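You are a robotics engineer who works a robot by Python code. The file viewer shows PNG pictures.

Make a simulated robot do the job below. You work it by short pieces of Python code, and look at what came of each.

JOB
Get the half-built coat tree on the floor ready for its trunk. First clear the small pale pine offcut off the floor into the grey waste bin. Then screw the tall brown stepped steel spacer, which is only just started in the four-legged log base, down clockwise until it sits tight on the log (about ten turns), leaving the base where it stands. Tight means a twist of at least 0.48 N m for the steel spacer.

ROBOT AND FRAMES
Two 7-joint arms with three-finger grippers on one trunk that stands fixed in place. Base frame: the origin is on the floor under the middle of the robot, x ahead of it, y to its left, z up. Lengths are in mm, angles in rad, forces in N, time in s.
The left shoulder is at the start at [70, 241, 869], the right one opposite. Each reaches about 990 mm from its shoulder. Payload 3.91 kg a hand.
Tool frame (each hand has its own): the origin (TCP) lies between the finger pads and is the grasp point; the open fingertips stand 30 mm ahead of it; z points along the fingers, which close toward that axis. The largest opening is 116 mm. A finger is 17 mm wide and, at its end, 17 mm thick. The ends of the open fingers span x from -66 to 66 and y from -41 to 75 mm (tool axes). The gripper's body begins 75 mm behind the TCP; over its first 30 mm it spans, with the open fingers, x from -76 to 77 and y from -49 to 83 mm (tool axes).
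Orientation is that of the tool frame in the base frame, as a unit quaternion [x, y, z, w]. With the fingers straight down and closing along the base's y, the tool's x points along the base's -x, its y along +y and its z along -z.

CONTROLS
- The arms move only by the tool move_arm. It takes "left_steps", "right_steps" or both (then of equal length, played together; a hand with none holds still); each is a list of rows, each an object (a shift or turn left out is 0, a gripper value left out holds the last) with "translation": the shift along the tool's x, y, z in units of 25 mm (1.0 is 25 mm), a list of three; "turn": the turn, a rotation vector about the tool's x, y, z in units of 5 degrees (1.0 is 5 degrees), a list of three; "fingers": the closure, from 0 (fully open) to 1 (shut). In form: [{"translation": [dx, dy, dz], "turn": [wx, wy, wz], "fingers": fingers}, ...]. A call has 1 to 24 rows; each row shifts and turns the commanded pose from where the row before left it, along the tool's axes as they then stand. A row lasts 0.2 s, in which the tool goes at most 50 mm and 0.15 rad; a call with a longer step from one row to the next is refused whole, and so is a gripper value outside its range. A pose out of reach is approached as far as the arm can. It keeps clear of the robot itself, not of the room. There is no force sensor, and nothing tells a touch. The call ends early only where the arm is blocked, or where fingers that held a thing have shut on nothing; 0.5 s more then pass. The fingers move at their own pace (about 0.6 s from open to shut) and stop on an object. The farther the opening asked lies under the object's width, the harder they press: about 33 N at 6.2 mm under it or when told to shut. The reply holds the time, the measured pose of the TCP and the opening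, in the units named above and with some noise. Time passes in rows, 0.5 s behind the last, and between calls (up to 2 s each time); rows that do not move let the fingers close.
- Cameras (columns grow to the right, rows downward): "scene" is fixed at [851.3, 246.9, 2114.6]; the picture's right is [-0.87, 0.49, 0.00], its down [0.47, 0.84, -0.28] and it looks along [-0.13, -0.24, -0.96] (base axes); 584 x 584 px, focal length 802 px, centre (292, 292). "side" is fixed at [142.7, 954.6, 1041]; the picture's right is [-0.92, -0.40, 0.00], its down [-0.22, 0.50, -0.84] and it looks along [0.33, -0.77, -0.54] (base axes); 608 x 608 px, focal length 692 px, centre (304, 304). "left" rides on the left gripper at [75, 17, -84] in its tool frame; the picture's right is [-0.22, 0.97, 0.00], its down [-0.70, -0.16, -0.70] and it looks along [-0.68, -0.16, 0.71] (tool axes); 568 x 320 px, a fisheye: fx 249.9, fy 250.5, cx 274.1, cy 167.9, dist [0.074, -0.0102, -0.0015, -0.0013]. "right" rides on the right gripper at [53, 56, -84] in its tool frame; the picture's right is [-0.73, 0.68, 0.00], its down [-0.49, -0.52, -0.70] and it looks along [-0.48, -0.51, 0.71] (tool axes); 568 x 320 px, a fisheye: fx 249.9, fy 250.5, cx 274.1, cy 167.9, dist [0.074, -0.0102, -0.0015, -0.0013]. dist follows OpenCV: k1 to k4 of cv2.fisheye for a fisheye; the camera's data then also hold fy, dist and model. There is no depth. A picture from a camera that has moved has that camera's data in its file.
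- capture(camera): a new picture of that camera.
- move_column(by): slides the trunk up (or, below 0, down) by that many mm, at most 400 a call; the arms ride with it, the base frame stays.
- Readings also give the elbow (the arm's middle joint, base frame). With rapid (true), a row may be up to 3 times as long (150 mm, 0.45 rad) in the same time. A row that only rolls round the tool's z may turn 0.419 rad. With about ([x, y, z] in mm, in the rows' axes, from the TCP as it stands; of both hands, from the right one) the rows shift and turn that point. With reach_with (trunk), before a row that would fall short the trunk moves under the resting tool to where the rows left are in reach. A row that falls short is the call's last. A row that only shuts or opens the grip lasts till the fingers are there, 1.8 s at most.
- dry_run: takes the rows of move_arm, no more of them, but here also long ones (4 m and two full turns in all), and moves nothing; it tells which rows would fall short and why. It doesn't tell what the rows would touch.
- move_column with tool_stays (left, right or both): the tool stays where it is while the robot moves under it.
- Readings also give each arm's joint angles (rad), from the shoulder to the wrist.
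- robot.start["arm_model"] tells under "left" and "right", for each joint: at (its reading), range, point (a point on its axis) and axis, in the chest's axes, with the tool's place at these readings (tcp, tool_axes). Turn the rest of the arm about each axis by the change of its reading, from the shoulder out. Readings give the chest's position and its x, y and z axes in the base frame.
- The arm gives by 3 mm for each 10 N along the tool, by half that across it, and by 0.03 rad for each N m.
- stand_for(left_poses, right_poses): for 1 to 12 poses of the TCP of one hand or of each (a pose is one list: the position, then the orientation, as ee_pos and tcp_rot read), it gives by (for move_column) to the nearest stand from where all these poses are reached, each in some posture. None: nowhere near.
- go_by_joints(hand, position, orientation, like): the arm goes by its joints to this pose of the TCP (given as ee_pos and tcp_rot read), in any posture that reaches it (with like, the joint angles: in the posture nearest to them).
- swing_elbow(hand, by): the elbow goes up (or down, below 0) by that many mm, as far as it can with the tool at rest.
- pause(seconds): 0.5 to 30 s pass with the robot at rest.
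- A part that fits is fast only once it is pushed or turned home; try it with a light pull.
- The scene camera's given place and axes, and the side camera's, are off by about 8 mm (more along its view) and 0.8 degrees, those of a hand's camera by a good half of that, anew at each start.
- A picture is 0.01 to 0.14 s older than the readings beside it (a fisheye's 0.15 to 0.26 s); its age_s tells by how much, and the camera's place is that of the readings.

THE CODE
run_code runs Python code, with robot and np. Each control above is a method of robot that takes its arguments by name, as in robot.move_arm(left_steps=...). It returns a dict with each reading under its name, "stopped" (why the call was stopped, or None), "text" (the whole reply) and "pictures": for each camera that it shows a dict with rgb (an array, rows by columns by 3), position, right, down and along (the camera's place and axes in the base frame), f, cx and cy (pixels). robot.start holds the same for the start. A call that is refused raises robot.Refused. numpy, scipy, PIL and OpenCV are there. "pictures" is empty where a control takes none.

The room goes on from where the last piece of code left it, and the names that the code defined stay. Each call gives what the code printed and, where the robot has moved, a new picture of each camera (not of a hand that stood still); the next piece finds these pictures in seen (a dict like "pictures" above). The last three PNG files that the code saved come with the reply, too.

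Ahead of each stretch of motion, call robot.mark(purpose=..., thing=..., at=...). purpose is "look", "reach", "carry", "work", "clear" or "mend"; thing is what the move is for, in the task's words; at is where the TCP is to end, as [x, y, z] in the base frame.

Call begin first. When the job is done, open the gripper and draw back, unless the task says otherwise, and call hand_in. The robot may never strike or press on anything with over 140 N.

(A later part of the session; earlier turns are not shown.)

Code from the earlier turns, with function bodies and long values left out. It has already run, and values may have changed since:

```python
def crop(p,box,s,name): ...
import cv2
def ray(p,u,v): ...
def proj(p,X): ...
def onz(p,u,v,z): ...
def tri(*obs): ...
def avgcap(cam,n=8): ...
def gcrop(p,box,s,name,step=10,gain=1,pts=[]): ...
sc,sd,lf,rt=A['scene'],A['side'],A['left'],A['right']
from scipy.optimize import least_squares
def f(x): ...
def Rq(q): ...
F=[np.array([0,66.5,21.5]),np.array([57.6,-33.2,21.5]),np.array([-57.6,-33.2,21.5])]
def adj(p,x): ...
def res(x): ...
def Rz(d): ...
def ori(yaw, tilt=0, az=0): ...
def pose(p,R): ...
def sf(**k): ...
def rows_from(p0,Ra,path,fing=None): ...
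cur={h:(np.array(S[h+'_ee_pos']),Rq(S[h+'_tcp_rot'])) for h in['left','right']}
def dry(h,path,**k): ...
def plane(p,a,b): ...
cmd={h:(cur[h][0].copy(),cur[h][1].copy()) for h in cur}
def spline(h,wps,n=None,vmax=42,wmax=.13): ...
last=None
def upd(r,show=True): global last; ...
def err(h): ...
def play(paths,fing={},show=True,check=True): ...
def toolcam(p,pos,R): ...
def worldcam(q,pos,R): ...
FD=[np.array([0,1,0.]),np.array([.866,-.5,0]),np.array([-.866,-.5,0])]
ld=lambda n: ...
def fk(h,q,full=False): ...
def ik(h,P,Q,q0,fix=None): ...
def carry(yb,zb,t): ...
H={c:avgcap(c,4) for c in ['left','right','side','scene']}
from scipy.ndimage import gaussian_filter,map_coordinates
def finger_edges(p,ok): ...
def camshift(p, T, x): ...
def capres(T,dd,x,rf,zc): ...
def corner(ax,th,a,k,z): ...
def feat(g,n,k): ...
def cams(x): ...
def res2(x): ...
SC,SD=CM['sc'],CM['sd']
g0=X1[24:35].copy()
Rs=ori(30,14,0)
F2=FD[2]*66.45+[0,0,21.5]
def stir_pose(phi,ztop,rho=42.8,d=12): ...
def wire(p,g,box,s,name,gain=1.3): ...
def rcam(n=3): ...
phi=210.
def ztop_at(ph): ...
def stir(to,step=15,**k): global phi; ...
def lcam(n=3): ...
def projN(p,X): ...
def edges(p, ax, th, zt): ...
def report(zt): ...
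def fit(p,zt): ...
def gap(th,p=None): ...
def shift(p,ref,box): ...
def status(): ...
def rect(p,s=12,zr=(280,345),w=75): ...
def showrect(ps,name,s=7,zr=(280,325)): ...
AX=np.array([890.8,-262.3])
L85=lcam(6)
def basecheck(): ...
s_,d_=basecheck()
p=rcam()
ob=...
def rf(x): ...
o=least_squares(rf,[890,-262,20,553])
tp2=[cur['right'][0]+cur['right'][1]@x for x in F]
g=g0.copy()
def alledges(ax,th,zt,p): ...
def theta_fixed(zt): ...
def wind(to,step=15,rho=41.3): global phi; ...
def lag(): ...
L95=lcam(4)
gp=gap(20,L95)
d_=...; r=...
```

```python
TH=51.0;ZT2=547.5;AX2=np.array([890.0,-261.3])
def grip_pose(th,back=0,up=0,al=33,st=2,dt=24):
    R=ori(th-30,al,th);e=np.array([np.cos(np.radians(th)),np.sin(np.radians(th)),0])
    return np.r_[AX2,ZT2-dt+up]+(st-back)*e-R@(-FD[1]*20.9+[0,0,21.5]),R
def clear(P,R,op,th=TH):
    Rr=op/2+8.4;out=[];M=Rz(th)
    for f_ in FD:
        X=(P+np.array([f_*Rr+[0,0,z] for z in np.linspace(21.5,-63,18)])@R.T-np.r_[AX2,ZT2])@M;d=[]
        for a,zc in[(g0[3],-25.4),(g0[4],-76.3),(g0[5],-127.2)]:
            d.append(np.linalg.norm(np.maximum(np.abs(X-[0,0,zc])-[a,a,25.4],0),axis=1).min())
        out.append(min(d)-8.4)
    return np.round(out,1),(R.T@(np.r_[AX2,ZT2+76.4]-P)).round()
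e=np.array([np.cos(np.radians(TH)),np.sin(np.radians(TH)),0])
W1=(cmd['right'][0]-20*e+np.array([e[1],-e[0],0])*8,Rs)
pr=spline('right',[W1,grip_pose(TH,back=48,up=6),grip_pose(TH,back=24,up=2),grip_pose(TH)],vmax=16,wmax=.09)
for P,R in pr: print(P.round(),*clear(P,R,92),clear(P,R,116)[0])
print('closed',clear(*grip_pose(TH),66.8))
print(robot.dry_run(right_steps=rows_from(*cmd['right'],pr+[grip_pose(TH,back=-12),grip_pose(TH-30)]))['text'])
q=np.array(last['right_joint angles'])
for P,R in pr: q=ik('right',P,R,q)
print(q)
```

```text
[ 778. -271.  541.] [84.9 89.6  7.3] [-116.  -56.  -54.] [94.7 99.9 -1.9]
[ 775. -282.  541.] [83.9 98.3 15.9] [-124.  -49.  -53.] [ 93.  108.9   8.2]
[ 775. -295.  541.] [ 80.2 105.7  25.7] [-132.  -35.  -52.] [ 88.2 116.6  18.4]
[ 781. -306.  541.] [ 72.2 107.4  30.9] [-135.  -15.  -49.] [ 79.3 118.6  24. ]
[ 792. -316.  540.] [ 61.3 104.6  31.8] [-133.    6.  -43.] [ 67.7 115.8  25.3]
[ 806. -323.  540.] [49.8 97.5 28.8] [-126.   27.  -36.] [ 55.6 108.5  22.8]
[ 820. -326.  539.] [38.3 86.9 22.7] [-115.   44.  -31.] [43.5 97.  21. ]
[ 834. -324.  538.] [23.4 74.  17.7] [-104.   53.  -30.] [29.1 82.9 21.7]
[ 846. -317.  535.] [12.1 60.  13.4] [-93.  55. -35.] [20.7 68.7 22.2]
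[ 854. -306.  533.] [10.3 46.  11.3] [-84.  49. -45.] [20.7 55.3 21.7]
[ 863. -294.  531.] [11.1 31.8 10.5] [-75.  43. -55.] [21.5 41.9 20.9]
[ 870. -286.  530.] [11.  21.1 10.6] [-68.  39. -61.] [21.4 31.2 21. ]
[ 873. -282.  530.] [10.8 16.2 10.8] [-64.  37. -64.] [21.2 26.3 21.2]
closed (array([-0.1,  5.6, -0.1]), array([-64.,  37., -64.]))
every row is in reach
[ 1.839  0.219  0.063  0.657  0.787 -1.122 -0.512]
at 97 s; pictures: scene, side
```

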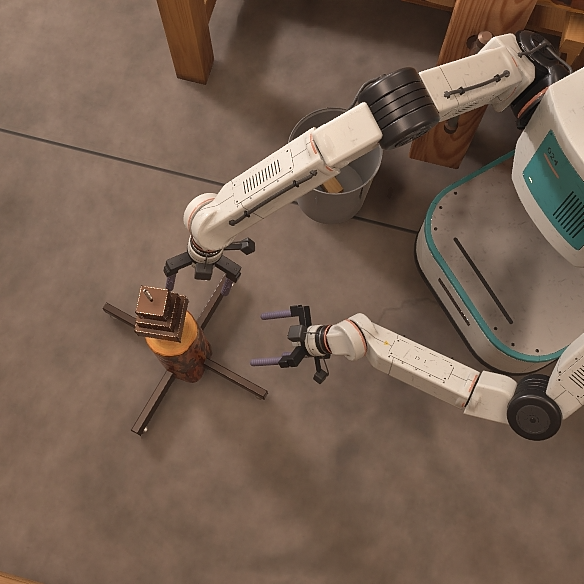

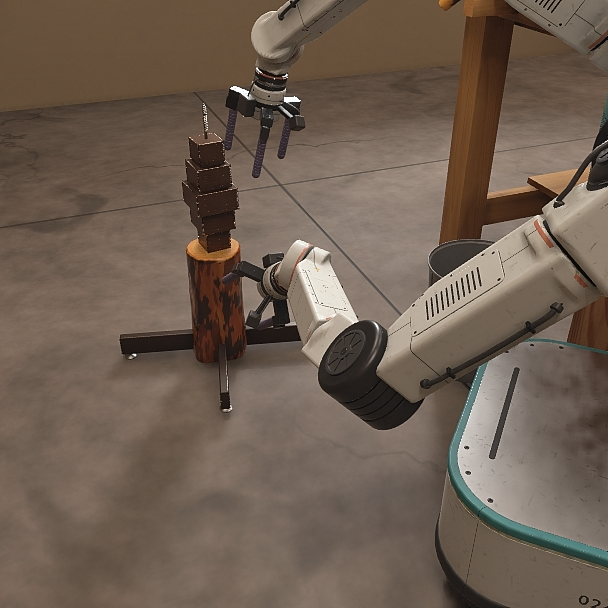

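```python
robot.mark(purpose='reach',thing='steel spacer',at=[float(v) for v in pr[-1][0]])
r=play({'right':pr+[pr[-1]]},{'right':[1-92/116]*(len(pr)+1)})
print(theta_fixed(ZT2));s_,d_=basecheck()
p=rcam();g=g0.copy();g[2]=TH;g[[6,8,10]]+=ZT2-g0[6];wire(p,g,(120,0,480,320),3,'a.png')
tp2=[cur['right'][0]+cur['right'][1]@(f_*54.4+[0,0,21.5]) for f_ in FD]
gcrop(s_,(110,240,230,360),8,'b.png',gain=1.4,pts=[proj(SC,t) for t in tp2]+[proj(SC,feat(g,n,k)) for n in 'tm' for k in range(4)])
gcrop(d_,(160,70,280,210),7,'c.png',gain=1.4,pts=[proj(SD,t) for t in tp2]+[proj(SD,feat(g,n,k)) for n in 'tm' for k in range(4)])
```

```text
time: 100.2
left_ee_pos: [698.6, -105.5, 302.7]
left_tcp_rot: [0.549, 0.713, 0.021, 0.436]
left_opening: 116.2
left_joint angles: [0.747, 0.265, 1.897, 1.36, -2.681, -0.764, 0.176]
left_elbow: [326.2, 306.8, 513.0]
right_ee_pos: [870.6, -280.1, 531.1]
right_tcp_rot: [-0.178, 0.943, 0.184, 0.214]
right_opening: 91.5
right_joint angles: [1.876, 0.22, 0.061, 0.717, 0.777, -1.093, -0.534]
right_elbow: [426.4, -320.2, 853.3]
right joints allow a turn about the tool's z of: [3.491, -2.618]
trunk travel left (down, up): [-310.0, 530.0]
chest position: [4.3, 0.1, 772.2]
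chest axes: [[1.0, 0.0, -0.0049], [0.0, 1.0, 0.0008], [0.0049, -0.0008, 1.0]]
right err [-2.259  2.368  0.951] [-0.003  0.002  0.007] open 91.5
[array([18.3, 51. ,  0. , -0.5]), array([16.6, 50. ,  0. ,  0. ])]
legs scene [array([-0.  , -0.04], dtype=float32), array([ 0.1 , -0.04], dtype=float32)] side [array([ 0.02, -0.03], dtype=float32), array([ 0.05, -0.01], dtype=float32), array([-0.01, -0.01], dtype=float32)]
at 100 s; pictures: scene, right, side, a.png, b.png, c.png
```

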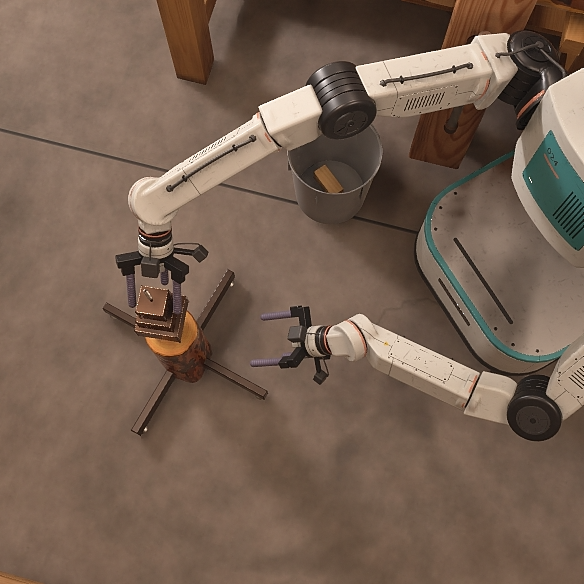

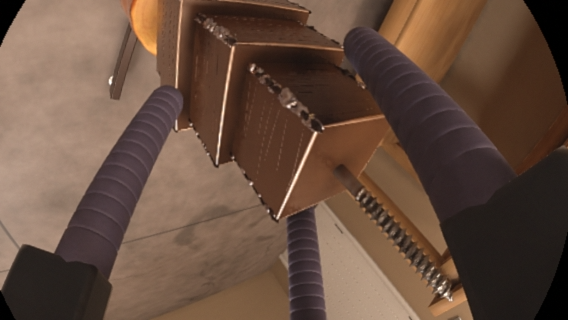

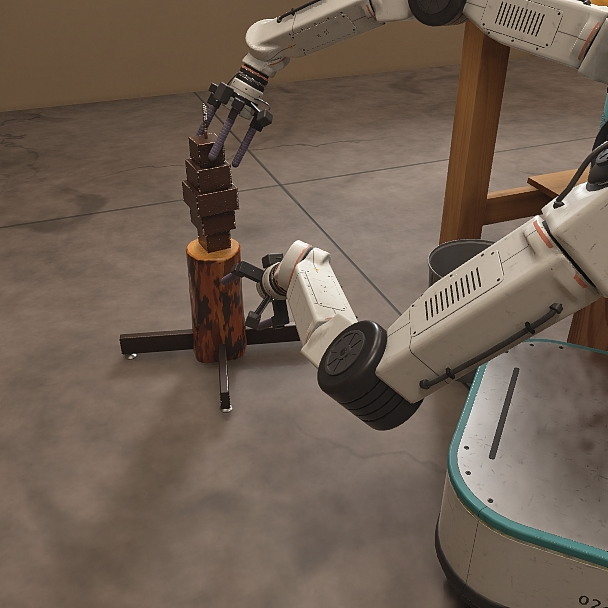

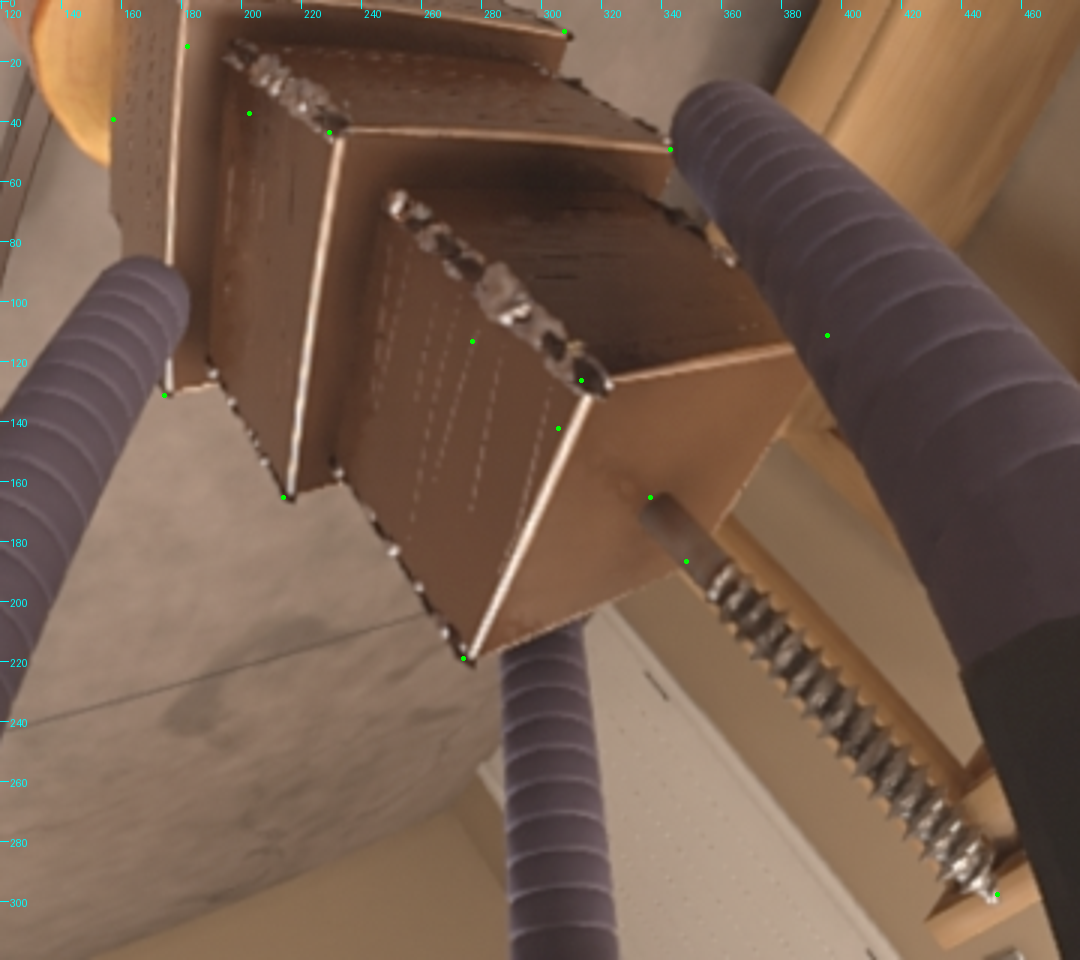

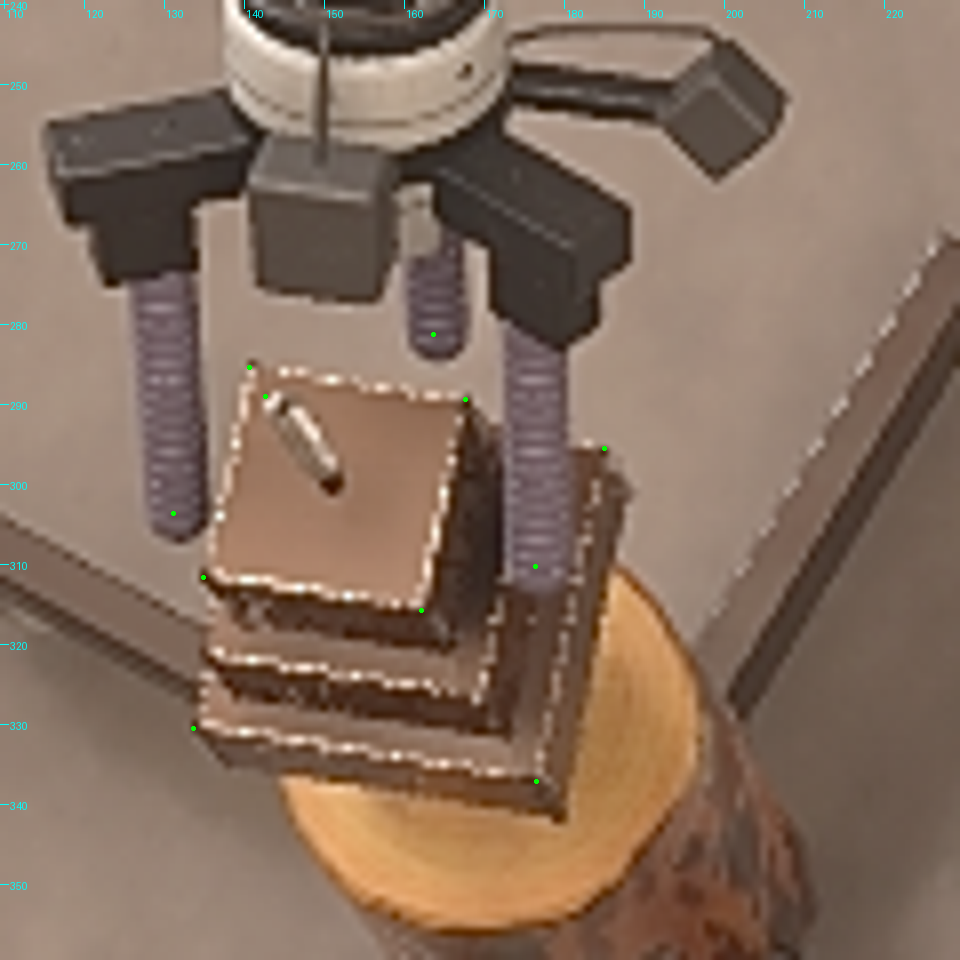

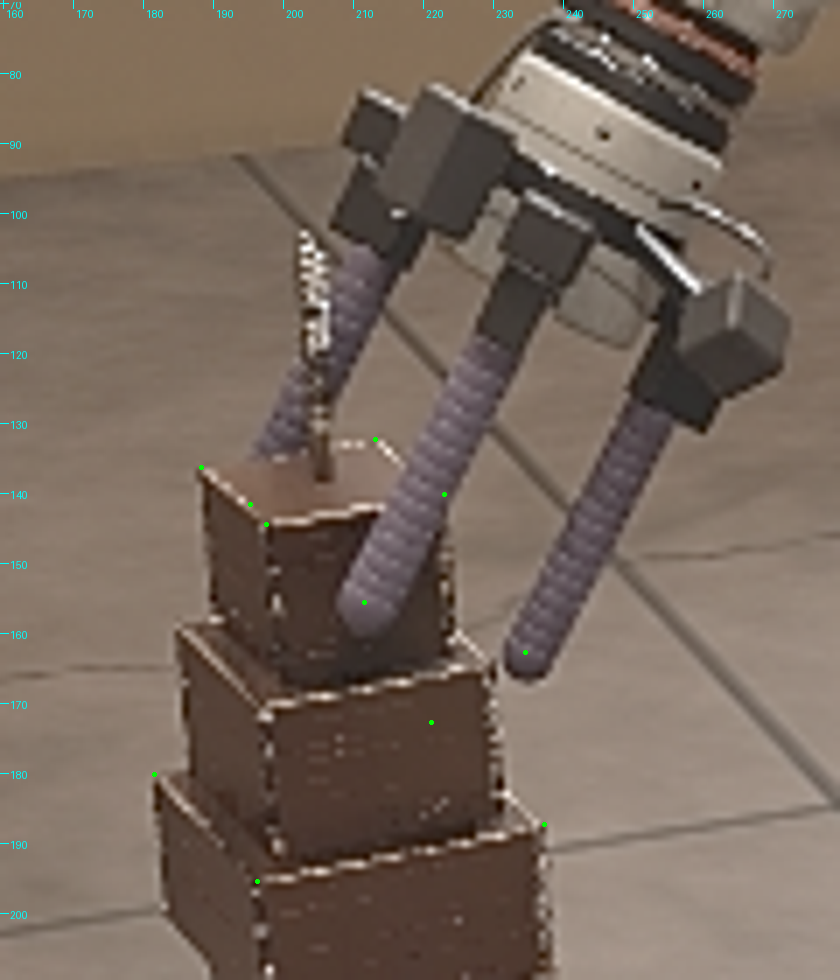

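```python
cmd['right']=(cmd['right'][0]+[-2.4,2.2,0.3],cmd['right'][1])
r=play({'right':[grip_pose(TH)]*2},{'right':[1-78/116]*2},show=False)
lat=np.array([-e[1],e[0],0]);print('lateral',err('right')[0]@lat)
if abs(err('right')[0]@lat)<1.8:
    r=robot.move_arm(right_steps=[{'fingers':1-56/116}]);upd(r,False);print(err('right'),r['right_opening'])
    print(theta_fixed(ZT2));s_,d_=basecheck()
```

```text
right err [ 0.041  0.868 -1.549] [-0.003  0.004  0.007] open 77.4
lateral 0.5142574721498422
(array([ 0.441,  0.668, -1.149]), array([-0.003,  0.002,  0.007])) 67.1
[array([17.9, 51. ,  0. , -0.5]), array([16.4, 50. ,  0. ,  0. ])]
legs scene [array([-0.  , -0.05], dtype=float32), array([ 0.13, -0.06], dtype=float32)] side [array([ 0.02, -0.01], dtype=float32), array([ 0.04, -0.01], dtype=float32), array([-0.02, -0.02], dtype=float32)]
at 101 s; pictures: scene, right, side
```

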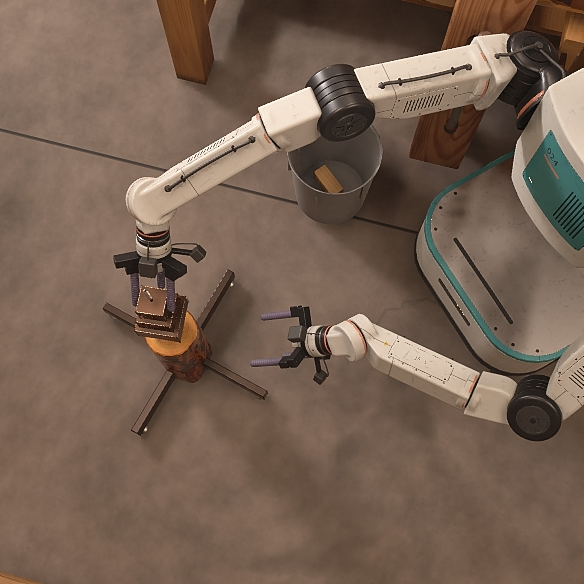

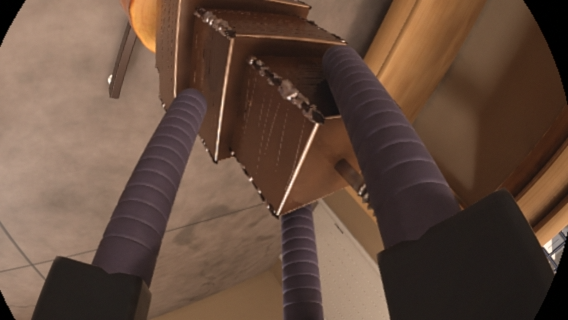

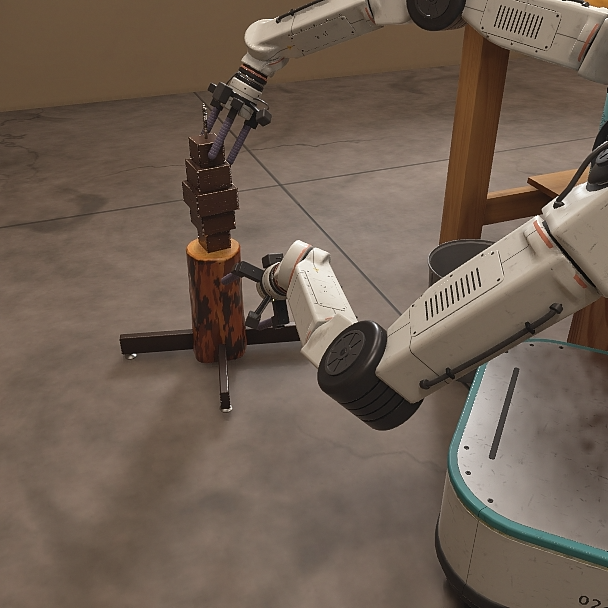

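```python
ref_r=avgcap('right',3);ref_s=s_;ref_l=avgcap('left',4);e0=np.array([-0.003,0.003,0.007]);thc=TH
def rot_scene(p,ref):
    box=(130,300,186,346);m=np.zeros((46,56),np.uint8);cv2.fillPoly(m,[np.array([[4,11],[33,14],[48,18],[49,42],[3,35]])],1)
    f=lambda q:cv2.cvtColor(q['rgb'],cv2.COLOR_RGB2GRAY)[box[1]:box[3],box[0]:box[2]].astype(np.float32)
    M=cv2.findTransformECC(f(ref),f(p),np.eye(2,3,dtype=np.float32),cv2.MOTION_EUCLIDEAN,(3,100,1e-6),m,3)[1]
    return np.degrees(np.arctan2(M[1,0],M[0,0]))
def twist(d):
    global thc
    robot.mark(purpose='work',thing='steel spacer',at=[float(v) for v in grip_pose(thc-d)[0]])
    r=play({'right':[grip_pose(thc-d*.6),grip_pose(thc-d)]},show=False);thc-=d
    ee=err('right')[1]-e0;s_,d_=basecheck()
    print('cmd %.1f give %.3f (tool z %.3f) ~%.2f Nm | spacer turned %.1f | in-hand px'%(TH-thc,ee[2],-ee@cmd['right'][1][:,2],ee[2]/.03,rot_scene(s_,ref_s)),shift(avgcap('right',2),ref_r,(215,50,320,200)),[t[1] for t in theta_fixed(ZT2)])
    return ee[2],r,np.abs(shift(s_,H['scene'],(122,410,158,442))).max()
for i in range(4):
    gv,r,bs=twist(1.5)
    if gv>.027 or r['stopped'] or bs>.4: break
```

```text
right err [ 0.789  0.512 -1.149] [0.    0.001 0.021] open 67.1
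legs scene [array([-0.  , -0.05], dtype=float32), array([ 0.1 , -0.06], dtype=float32)] side [array([ 0.02, -0.  ], dtype=float32), array([ 0.05, -0.01], dtype=float32), array([-0.02, -0.03], dtype=float32)]
cmd 1.5 give 0.014 (tool z 0.011) ~0.46 Nm | spacer turned 0.5 | in-hand px [-0.067  0.101] [np.float64(50.5), np.float64(50.0)]
right err [ 0.825  0.442 -1.249] [ 0.    -0.001  0.021] open 67.1
legs scene [array([-0.01, -0.04], dtype=float32), array([ 0.11, -0.04], dtype=float32)] side [array([ 0.02, -0.  ], dtype=float32), array([ 0.05, -0.01], dtype=float32), array([-0.01, -0.01], dtype=float32)]
cmd 3.0 give 0.014 (tool z 0.012) ~0.47 Nm | spacer turned 1.6 | in-hand px [-0.09  0.25] [np.float64(49.0), np.float64(48.0)]
right err [ 0.849 -0.142 -0.749] [0.    0.001 0.027] open 67.1
legs scene [array([-0.  , -0.05], dtype=float32), array([ 0.09, -0.04], dtype=float32)] side [array([ 0.02, -0.  ], dtype=float32), array([ 0.04, -0.01], dtype=float32), array([-0.01, -0.01], dtype=float32)]
cmd 4.5 give 0.020 (tool z 0.016) ~0.65 Nm | spacer turned 2.6 | in-hand px [-0.125  0.513] [np.float64(48.0), np.float64(47.0)]
right err [ 1.26   0.36  -0.349] [ 0.002 -0.003  0.021] open 67.1
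legs scene [array([-0.01, -0.  ], dtype=float32), array([ 0.11, -0.04], dtype=float32)] side [array([ 0.02, -0.03], dtype=float32), array([ 0.05, -0.  ], dtype=float32), array([-0.01, -0.02], dtype=float32)]
cmd 6.0 give 0.014 (tool z 0.012) ~0.45 Nm | spacer turned 4.3 | in-hand px [-0.153  0.598] [np.float64(45.5), np.float64(45.0)]
at 104 s; pictures: scene, right, side
```

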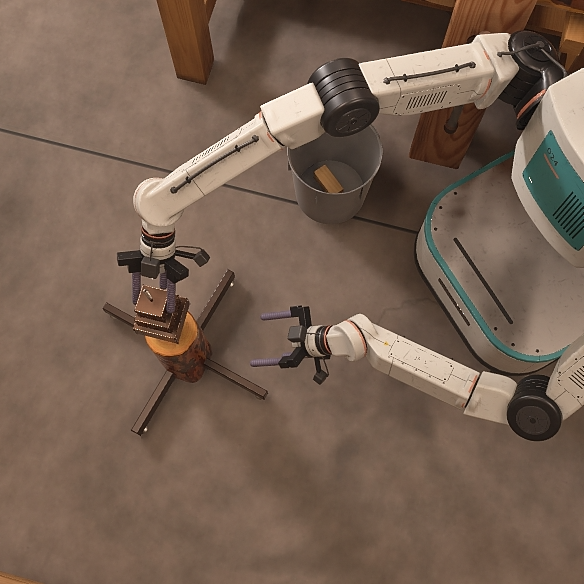

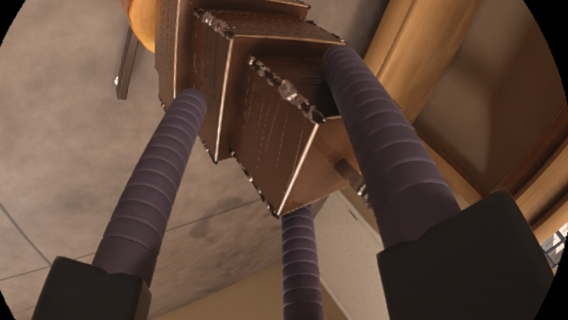

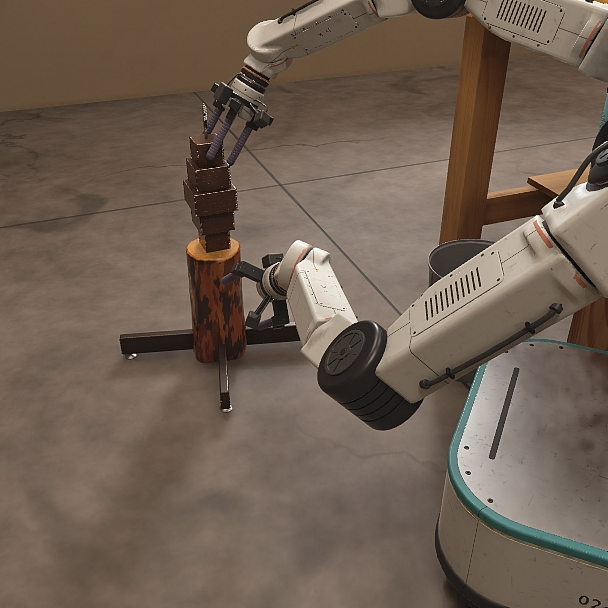

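```python
for i in range(6):
    gv,r,bs=twist(3.0)
    if gv>.030 or r['stopped'] or bs>.4: break
```

```text
right err [ 0.841  0.126 -1.049] [-0.    -0.002  0.02 ] open 67.1
legs scene [array([-0.01, -0.01], dtype=float32), array([ 0.09, -0.03], dtype=float32)] side [array([ 0.02, -0.03], dtype=float32), array([0.04, 0.01], dtype=float32), array([-0.  , -0.01], dtype=float32)]
cmd 9.0 give 0.013 (tool z 0.012) ~0.44 Nm | spacer turned 7.0 | in-hand px [-0.154  0.626] [np.float64(43.0), np.float64(42.0)]
right err [ 1.167 -0.459 -0.149] [0.001 0.001 0.031] open 67.1
legs scene [array([ 0.01, -0.01], dtype=float32), array([ 0.12, -0.03], dtype=float32)] side [array([ 0.02, -0.02], dtype=float32), array([0.02, 0.01], dtype=float32), array([-0.  , -0.01], dtype=float32)]
cmd 12.0 give 0.024 (tool z 0.020) ~0.82 Nm | spacer turned 8.5 | in-hand px [-0.148  0.769] [np.float64(41.0), np.float64(32.5)]
right err [ 1.535  0.01  -0.249] [0.002 0.002 0.03 ] open 67.1
legs scene [array([ 0.01, -0.02], dtype=float32), array([ 0.09, -0.05], dtype=float32)] side [array([ 0.03, -0.02], dtype=float32), array([0.04, 0.02], dtype=float32), array([ 0.  , -0.02], dtype=float32)]
cmd 15.0 give 0.023 (tool z 0.017) ~0.75 Nm | spacer turned 11.4 | in-hand px [-0.136  0.749] [np.float64(37.5), np.float64(32.5)]
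right err [ 0.843 -1.665 -0.849] [0.001 0.    0.027] open 67.1
legs scene [array([ 0.03, -0.02], dtype=float32), array([ 0.08, -0.04], dtype=float32)] side [array([ 0.02, -0.02], dtype=float32), array([0.03, 0.01], dtype=float32), array([-0.  , -0.02], dtype=float32)]
cmd 18.0 give 0.020 (tool z 0.016) ~0.67 Nm | spacer turned 13.8 | in-hand px [-0.14   0.802] [np.float64(35.0), np.float64(32.5)]
right err [ 2.088 -0.181 -1.049] [0.    0.002 0.032] open 67.1
legs scene [array([ 0.02, -0.02], dtype=float32), array([ 0.07, -0.07], dtype=float32)] side [array([ 0.02, -0.01], dtype=float32), array([0.03, 0.01], dtype=float32), array([-0.  , -0.02], dtype=float32)]
cmd 21.0 give 0.025 (tool z 0.019) ~0.82 Nm | spacer turned 15.5 | in-hand px [-0.012  0.881] [np.float64(33.0), np.float64(32.5)]
right err [ 1.269 -1.634 -1.149] [0.005 0.012 0.041] open 67.7
legs scene [array([ 0.03, -0.02], dtype=float32), array([ 0.04, -0.08], dtype=float32)] side [array([ 0.03, -0.01], dtype=float32), array([0.01, 0.02], dtype=float32), array([ 0.01, -0.03], dtype=float32)]
cmd 24.0 give 0.034 (tool z 0.022) ~1.13 Nm | spacer turned 17.1 | in-hand px [0.633 0.863] [np.float64(31.5), np.float64(31.0)]
at 108 s; pictures: scene, right, side
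```

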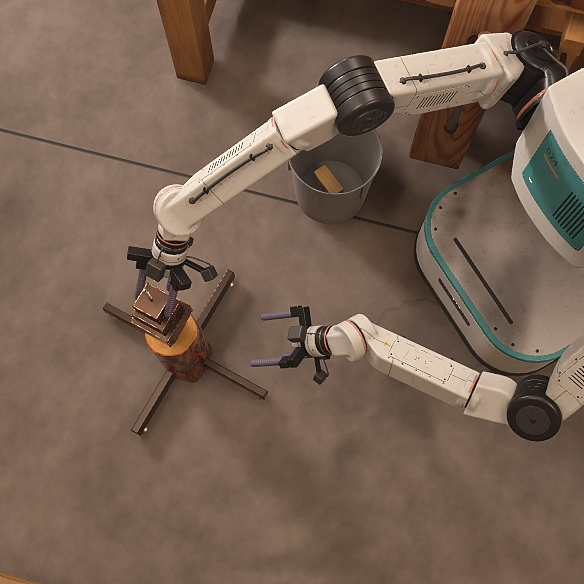

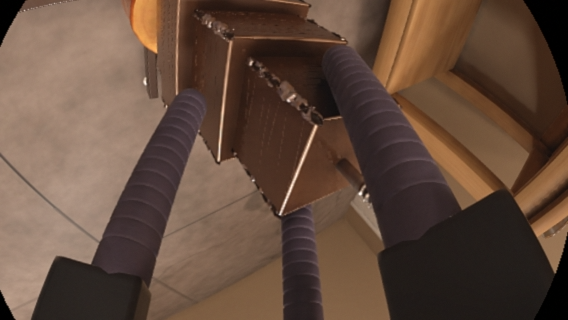

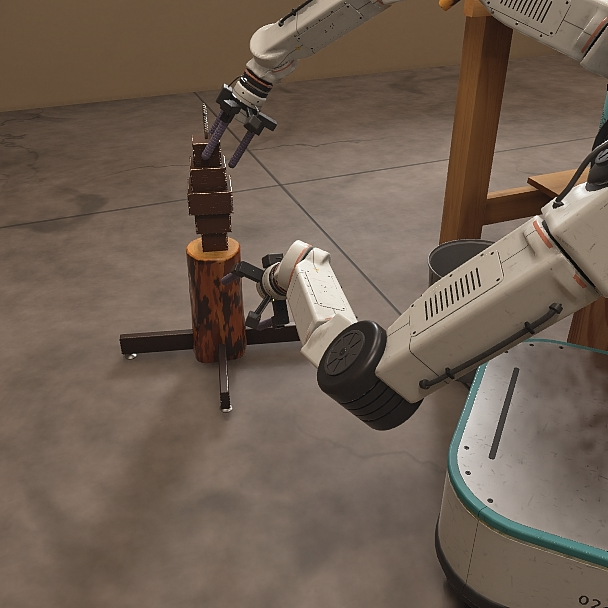

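```python
sa=avgcap('scene',3);la=avgcap('left',4)
gv,r,bs=twist(2.0)
sb=avgcap('scene',3);print('extra turn',rot_scene(sb,sa))
showrect([ref_l,la,avgcap('left',4)],'c.png')
```

```text
right err [ 0.886 -1.289 -0.249] [0.009 0.023 0.055] open 67.9
legs scene [array([ 0.03, -0.02], dtype=float32), array([ 0.04, -0.07], dtype=float32)] side [array([ 0.02, -0.01], dtype=float32), array([0.01, 0.01], dtype=float32), array([ 0.01, -0.03], dtype=float32)]
cmd 26.0 give 0.048 (tool z 0.030) ~1.61 Nm | spacer turned 16.8 | in-hand px [1.355 1.04 ] [np.float64(31.5), np.float64(31.0)]
extra turn -0.03328995
at 108 s; pictures: scene, side, c.png
```

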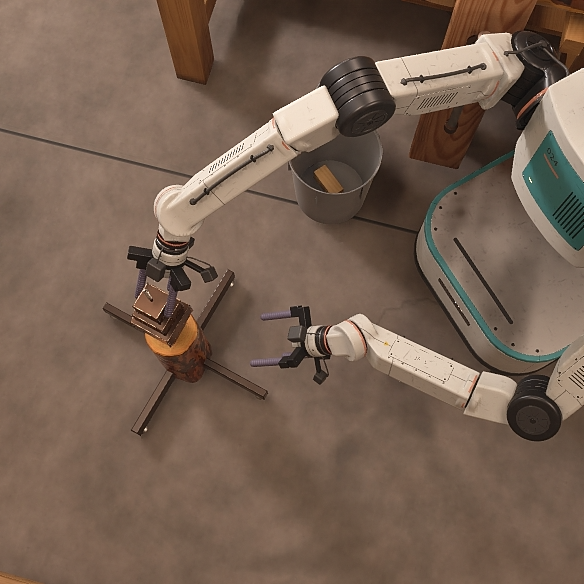

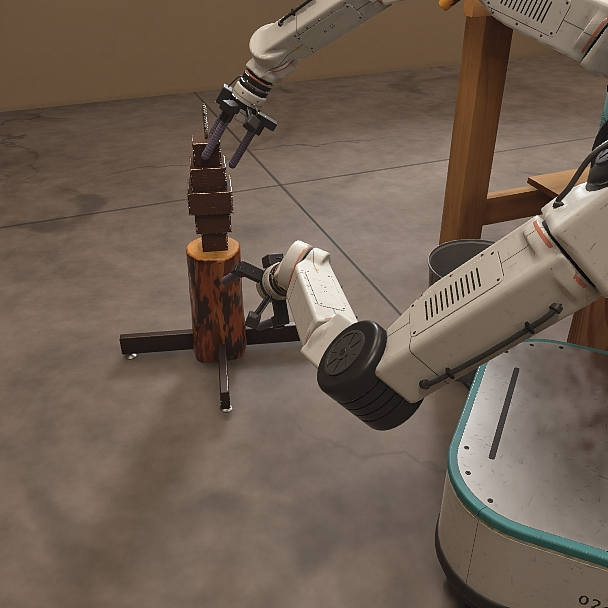

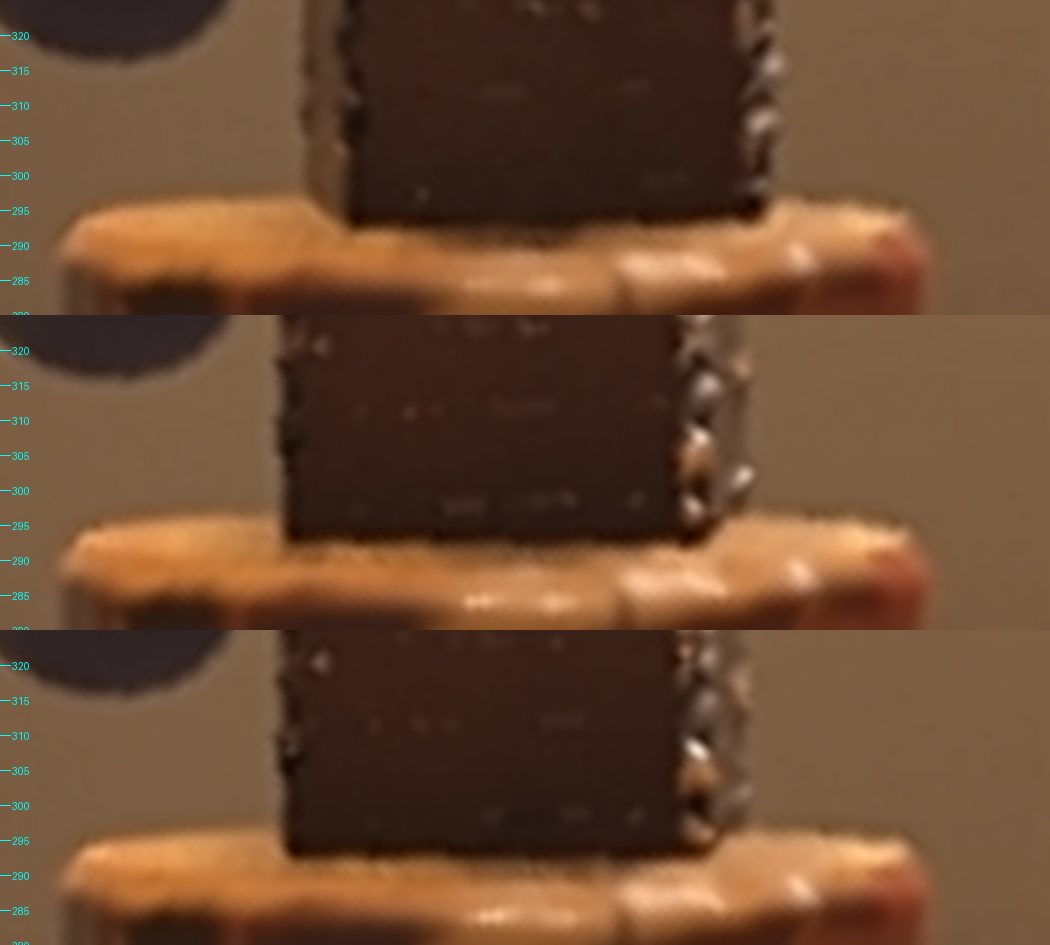

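```python
Pe,Re=grip_pose(thc,back=170,up=70)
robot.mark(purpose='clear',thing='steel spacer',at=[float(v) for v in Pe])
r=robot.move_arm(right_steps=[{'fingers':0.}]);upd(r,False);print('released',err('right'),r['right_opening'])
pr=spline('right',[(Pe,Re)]);print([clear(P,R,116,31.3)[0].min() for P,R in pr])
r=play({'right':pr})
print(theta_fixed(ZT2));s_,d_=basecheck();print('gap',gap(31.3))
print('vs start: legs',[shift(s_,sc,b).round(2) for b in[(122,410,158,442),(245,380,275,406),(98,296,122,322)]],'bin',shift(s_,sc,(290,195,345,230)).round(2),'vise knob',shift(s_,sc,(438,116,462,138)).round(2))
gcrop(s_,(270,90,500,260),4,'a.png',step=20,gain=1.2);gcrop(d_,(150,85,280,290),4,'b.png',step=20,gain=1.3)
```

```text
released (array([-0.314, -2.489, -1.449]), array([-0.003,  0.001,  0.003])) 116.0
[np.float64(20.0), np.float64(18.3), np.float64(34.4), np.float64(62.8), np.float64(95.4), np.float64(120.9), np.float64(132.9)]
time: 111.0
left_ee_pos: [700.0, -105.3, 303.4]
left_tcp_rot: [0.549, 0.712, 0.021, 0.436]
left_opening: 116.2
left_joint angles: [0.749, 0.265, 1.895, 1.358, -2.679, -0.764, 0.178]
left_elbow: [326.3, 310.1, 512.8]
right_ee_pos: [710.2, -344.8, 599.1]
right_tcp_rot: [0.04, 0.958, 0.13, 0.252]
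right_opening: 116.0
right_joint angles: [2.524, 0.281, -0.143, 1.707, 0.757, -0.473, -0.653]
right_elbow: [301.4, -344.3, 1044.7]
right joints allow a turn about the tool's z of: [3.84, -3.84]
trunk travel left (down, up): [-310.0, 530.0]
chest position: [2.1, -0.4, 772.2]
chest axes: [[1.0, 0.0, -0.0043], [0.0, 1.0, 0.001], [0.0043, -0.001, 1.0]]
right err [-1.042 -0.144 -1.049] [-0.003 -0.     0.003] open 116.0
[array([18.6, 31.5,  0. , -0.5]), array([26., 30.,  0.,  0.])]
legs scene [array([-0.01, -0.02], dtype=float32), array([ 0.09, -0.02], dtype=float32)] side [array([ 0.01, -0.03], dtype=float32), array([ 0.04, -0.02], dtype=float32), array([0.02, 0.01], dtype=float32)]
gap 0.5440101317092285
vs start: legs [array([-0.01, -0.03], dtype=float32), array([ 0.03, -0.04], dtype=float32), array([-0.01,  0.03], dtype=float32)] bin [-0.3 -0.1] vise knob [-0.08 -0.  ]
at 111 s; pictures: scene, right, side, a.png, b.png
```

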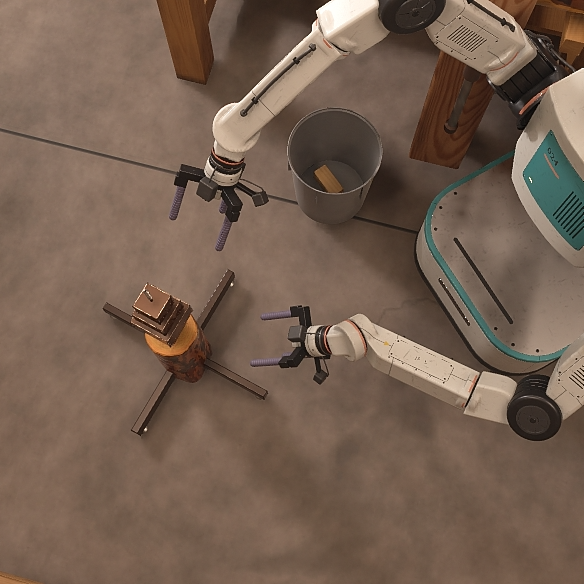

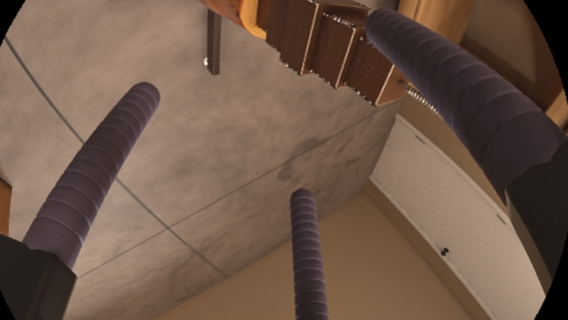

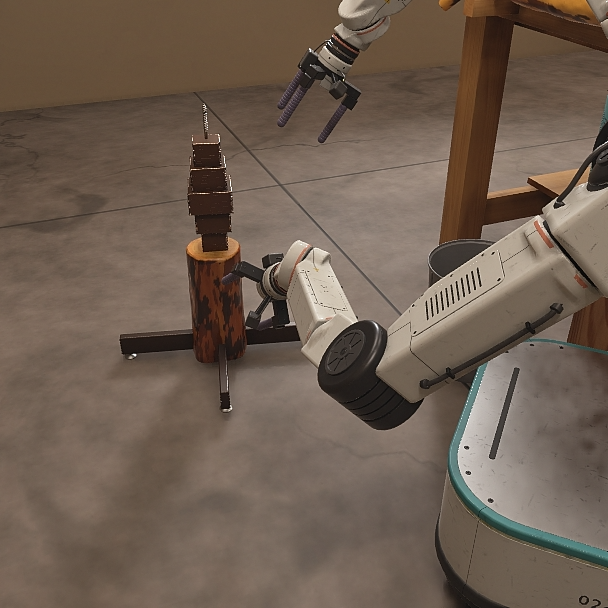

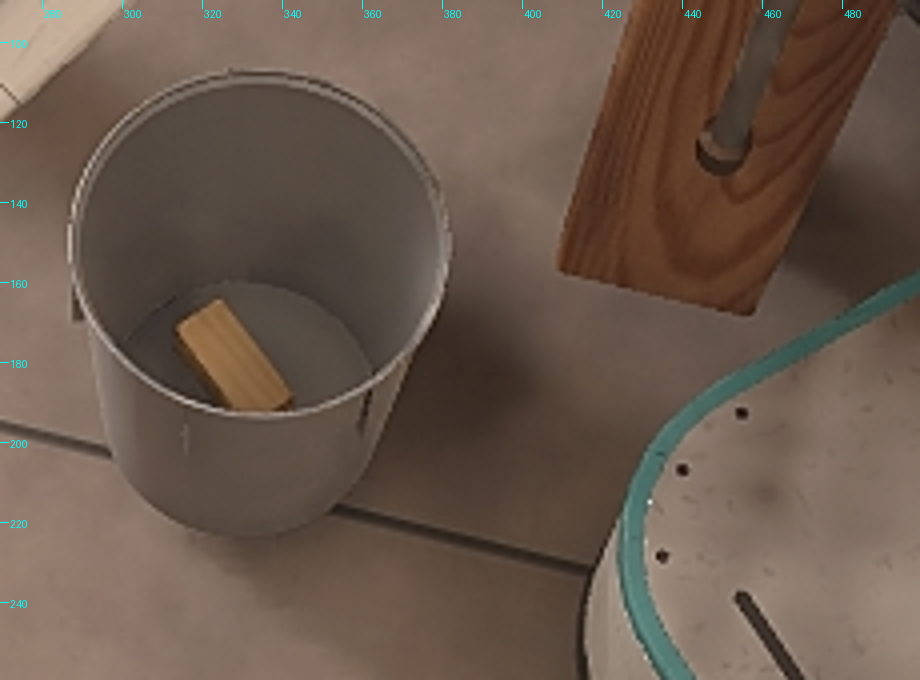

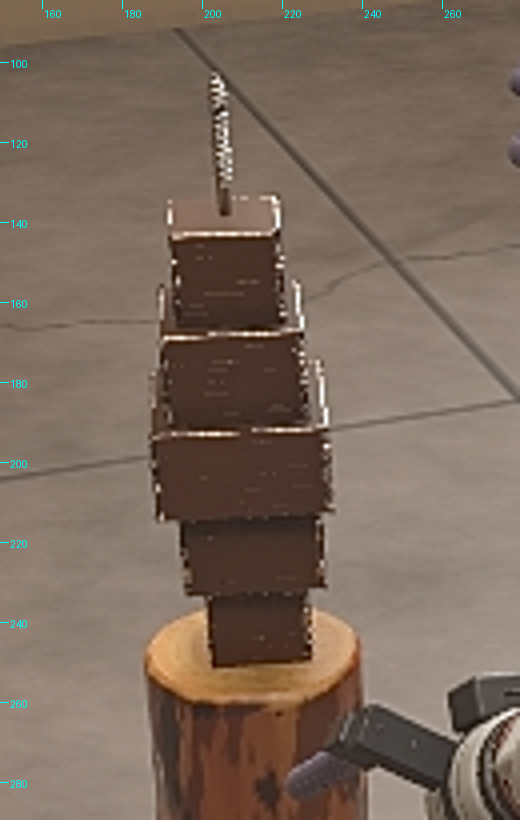

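Request:
hand_in()

```text
Handed in.
```

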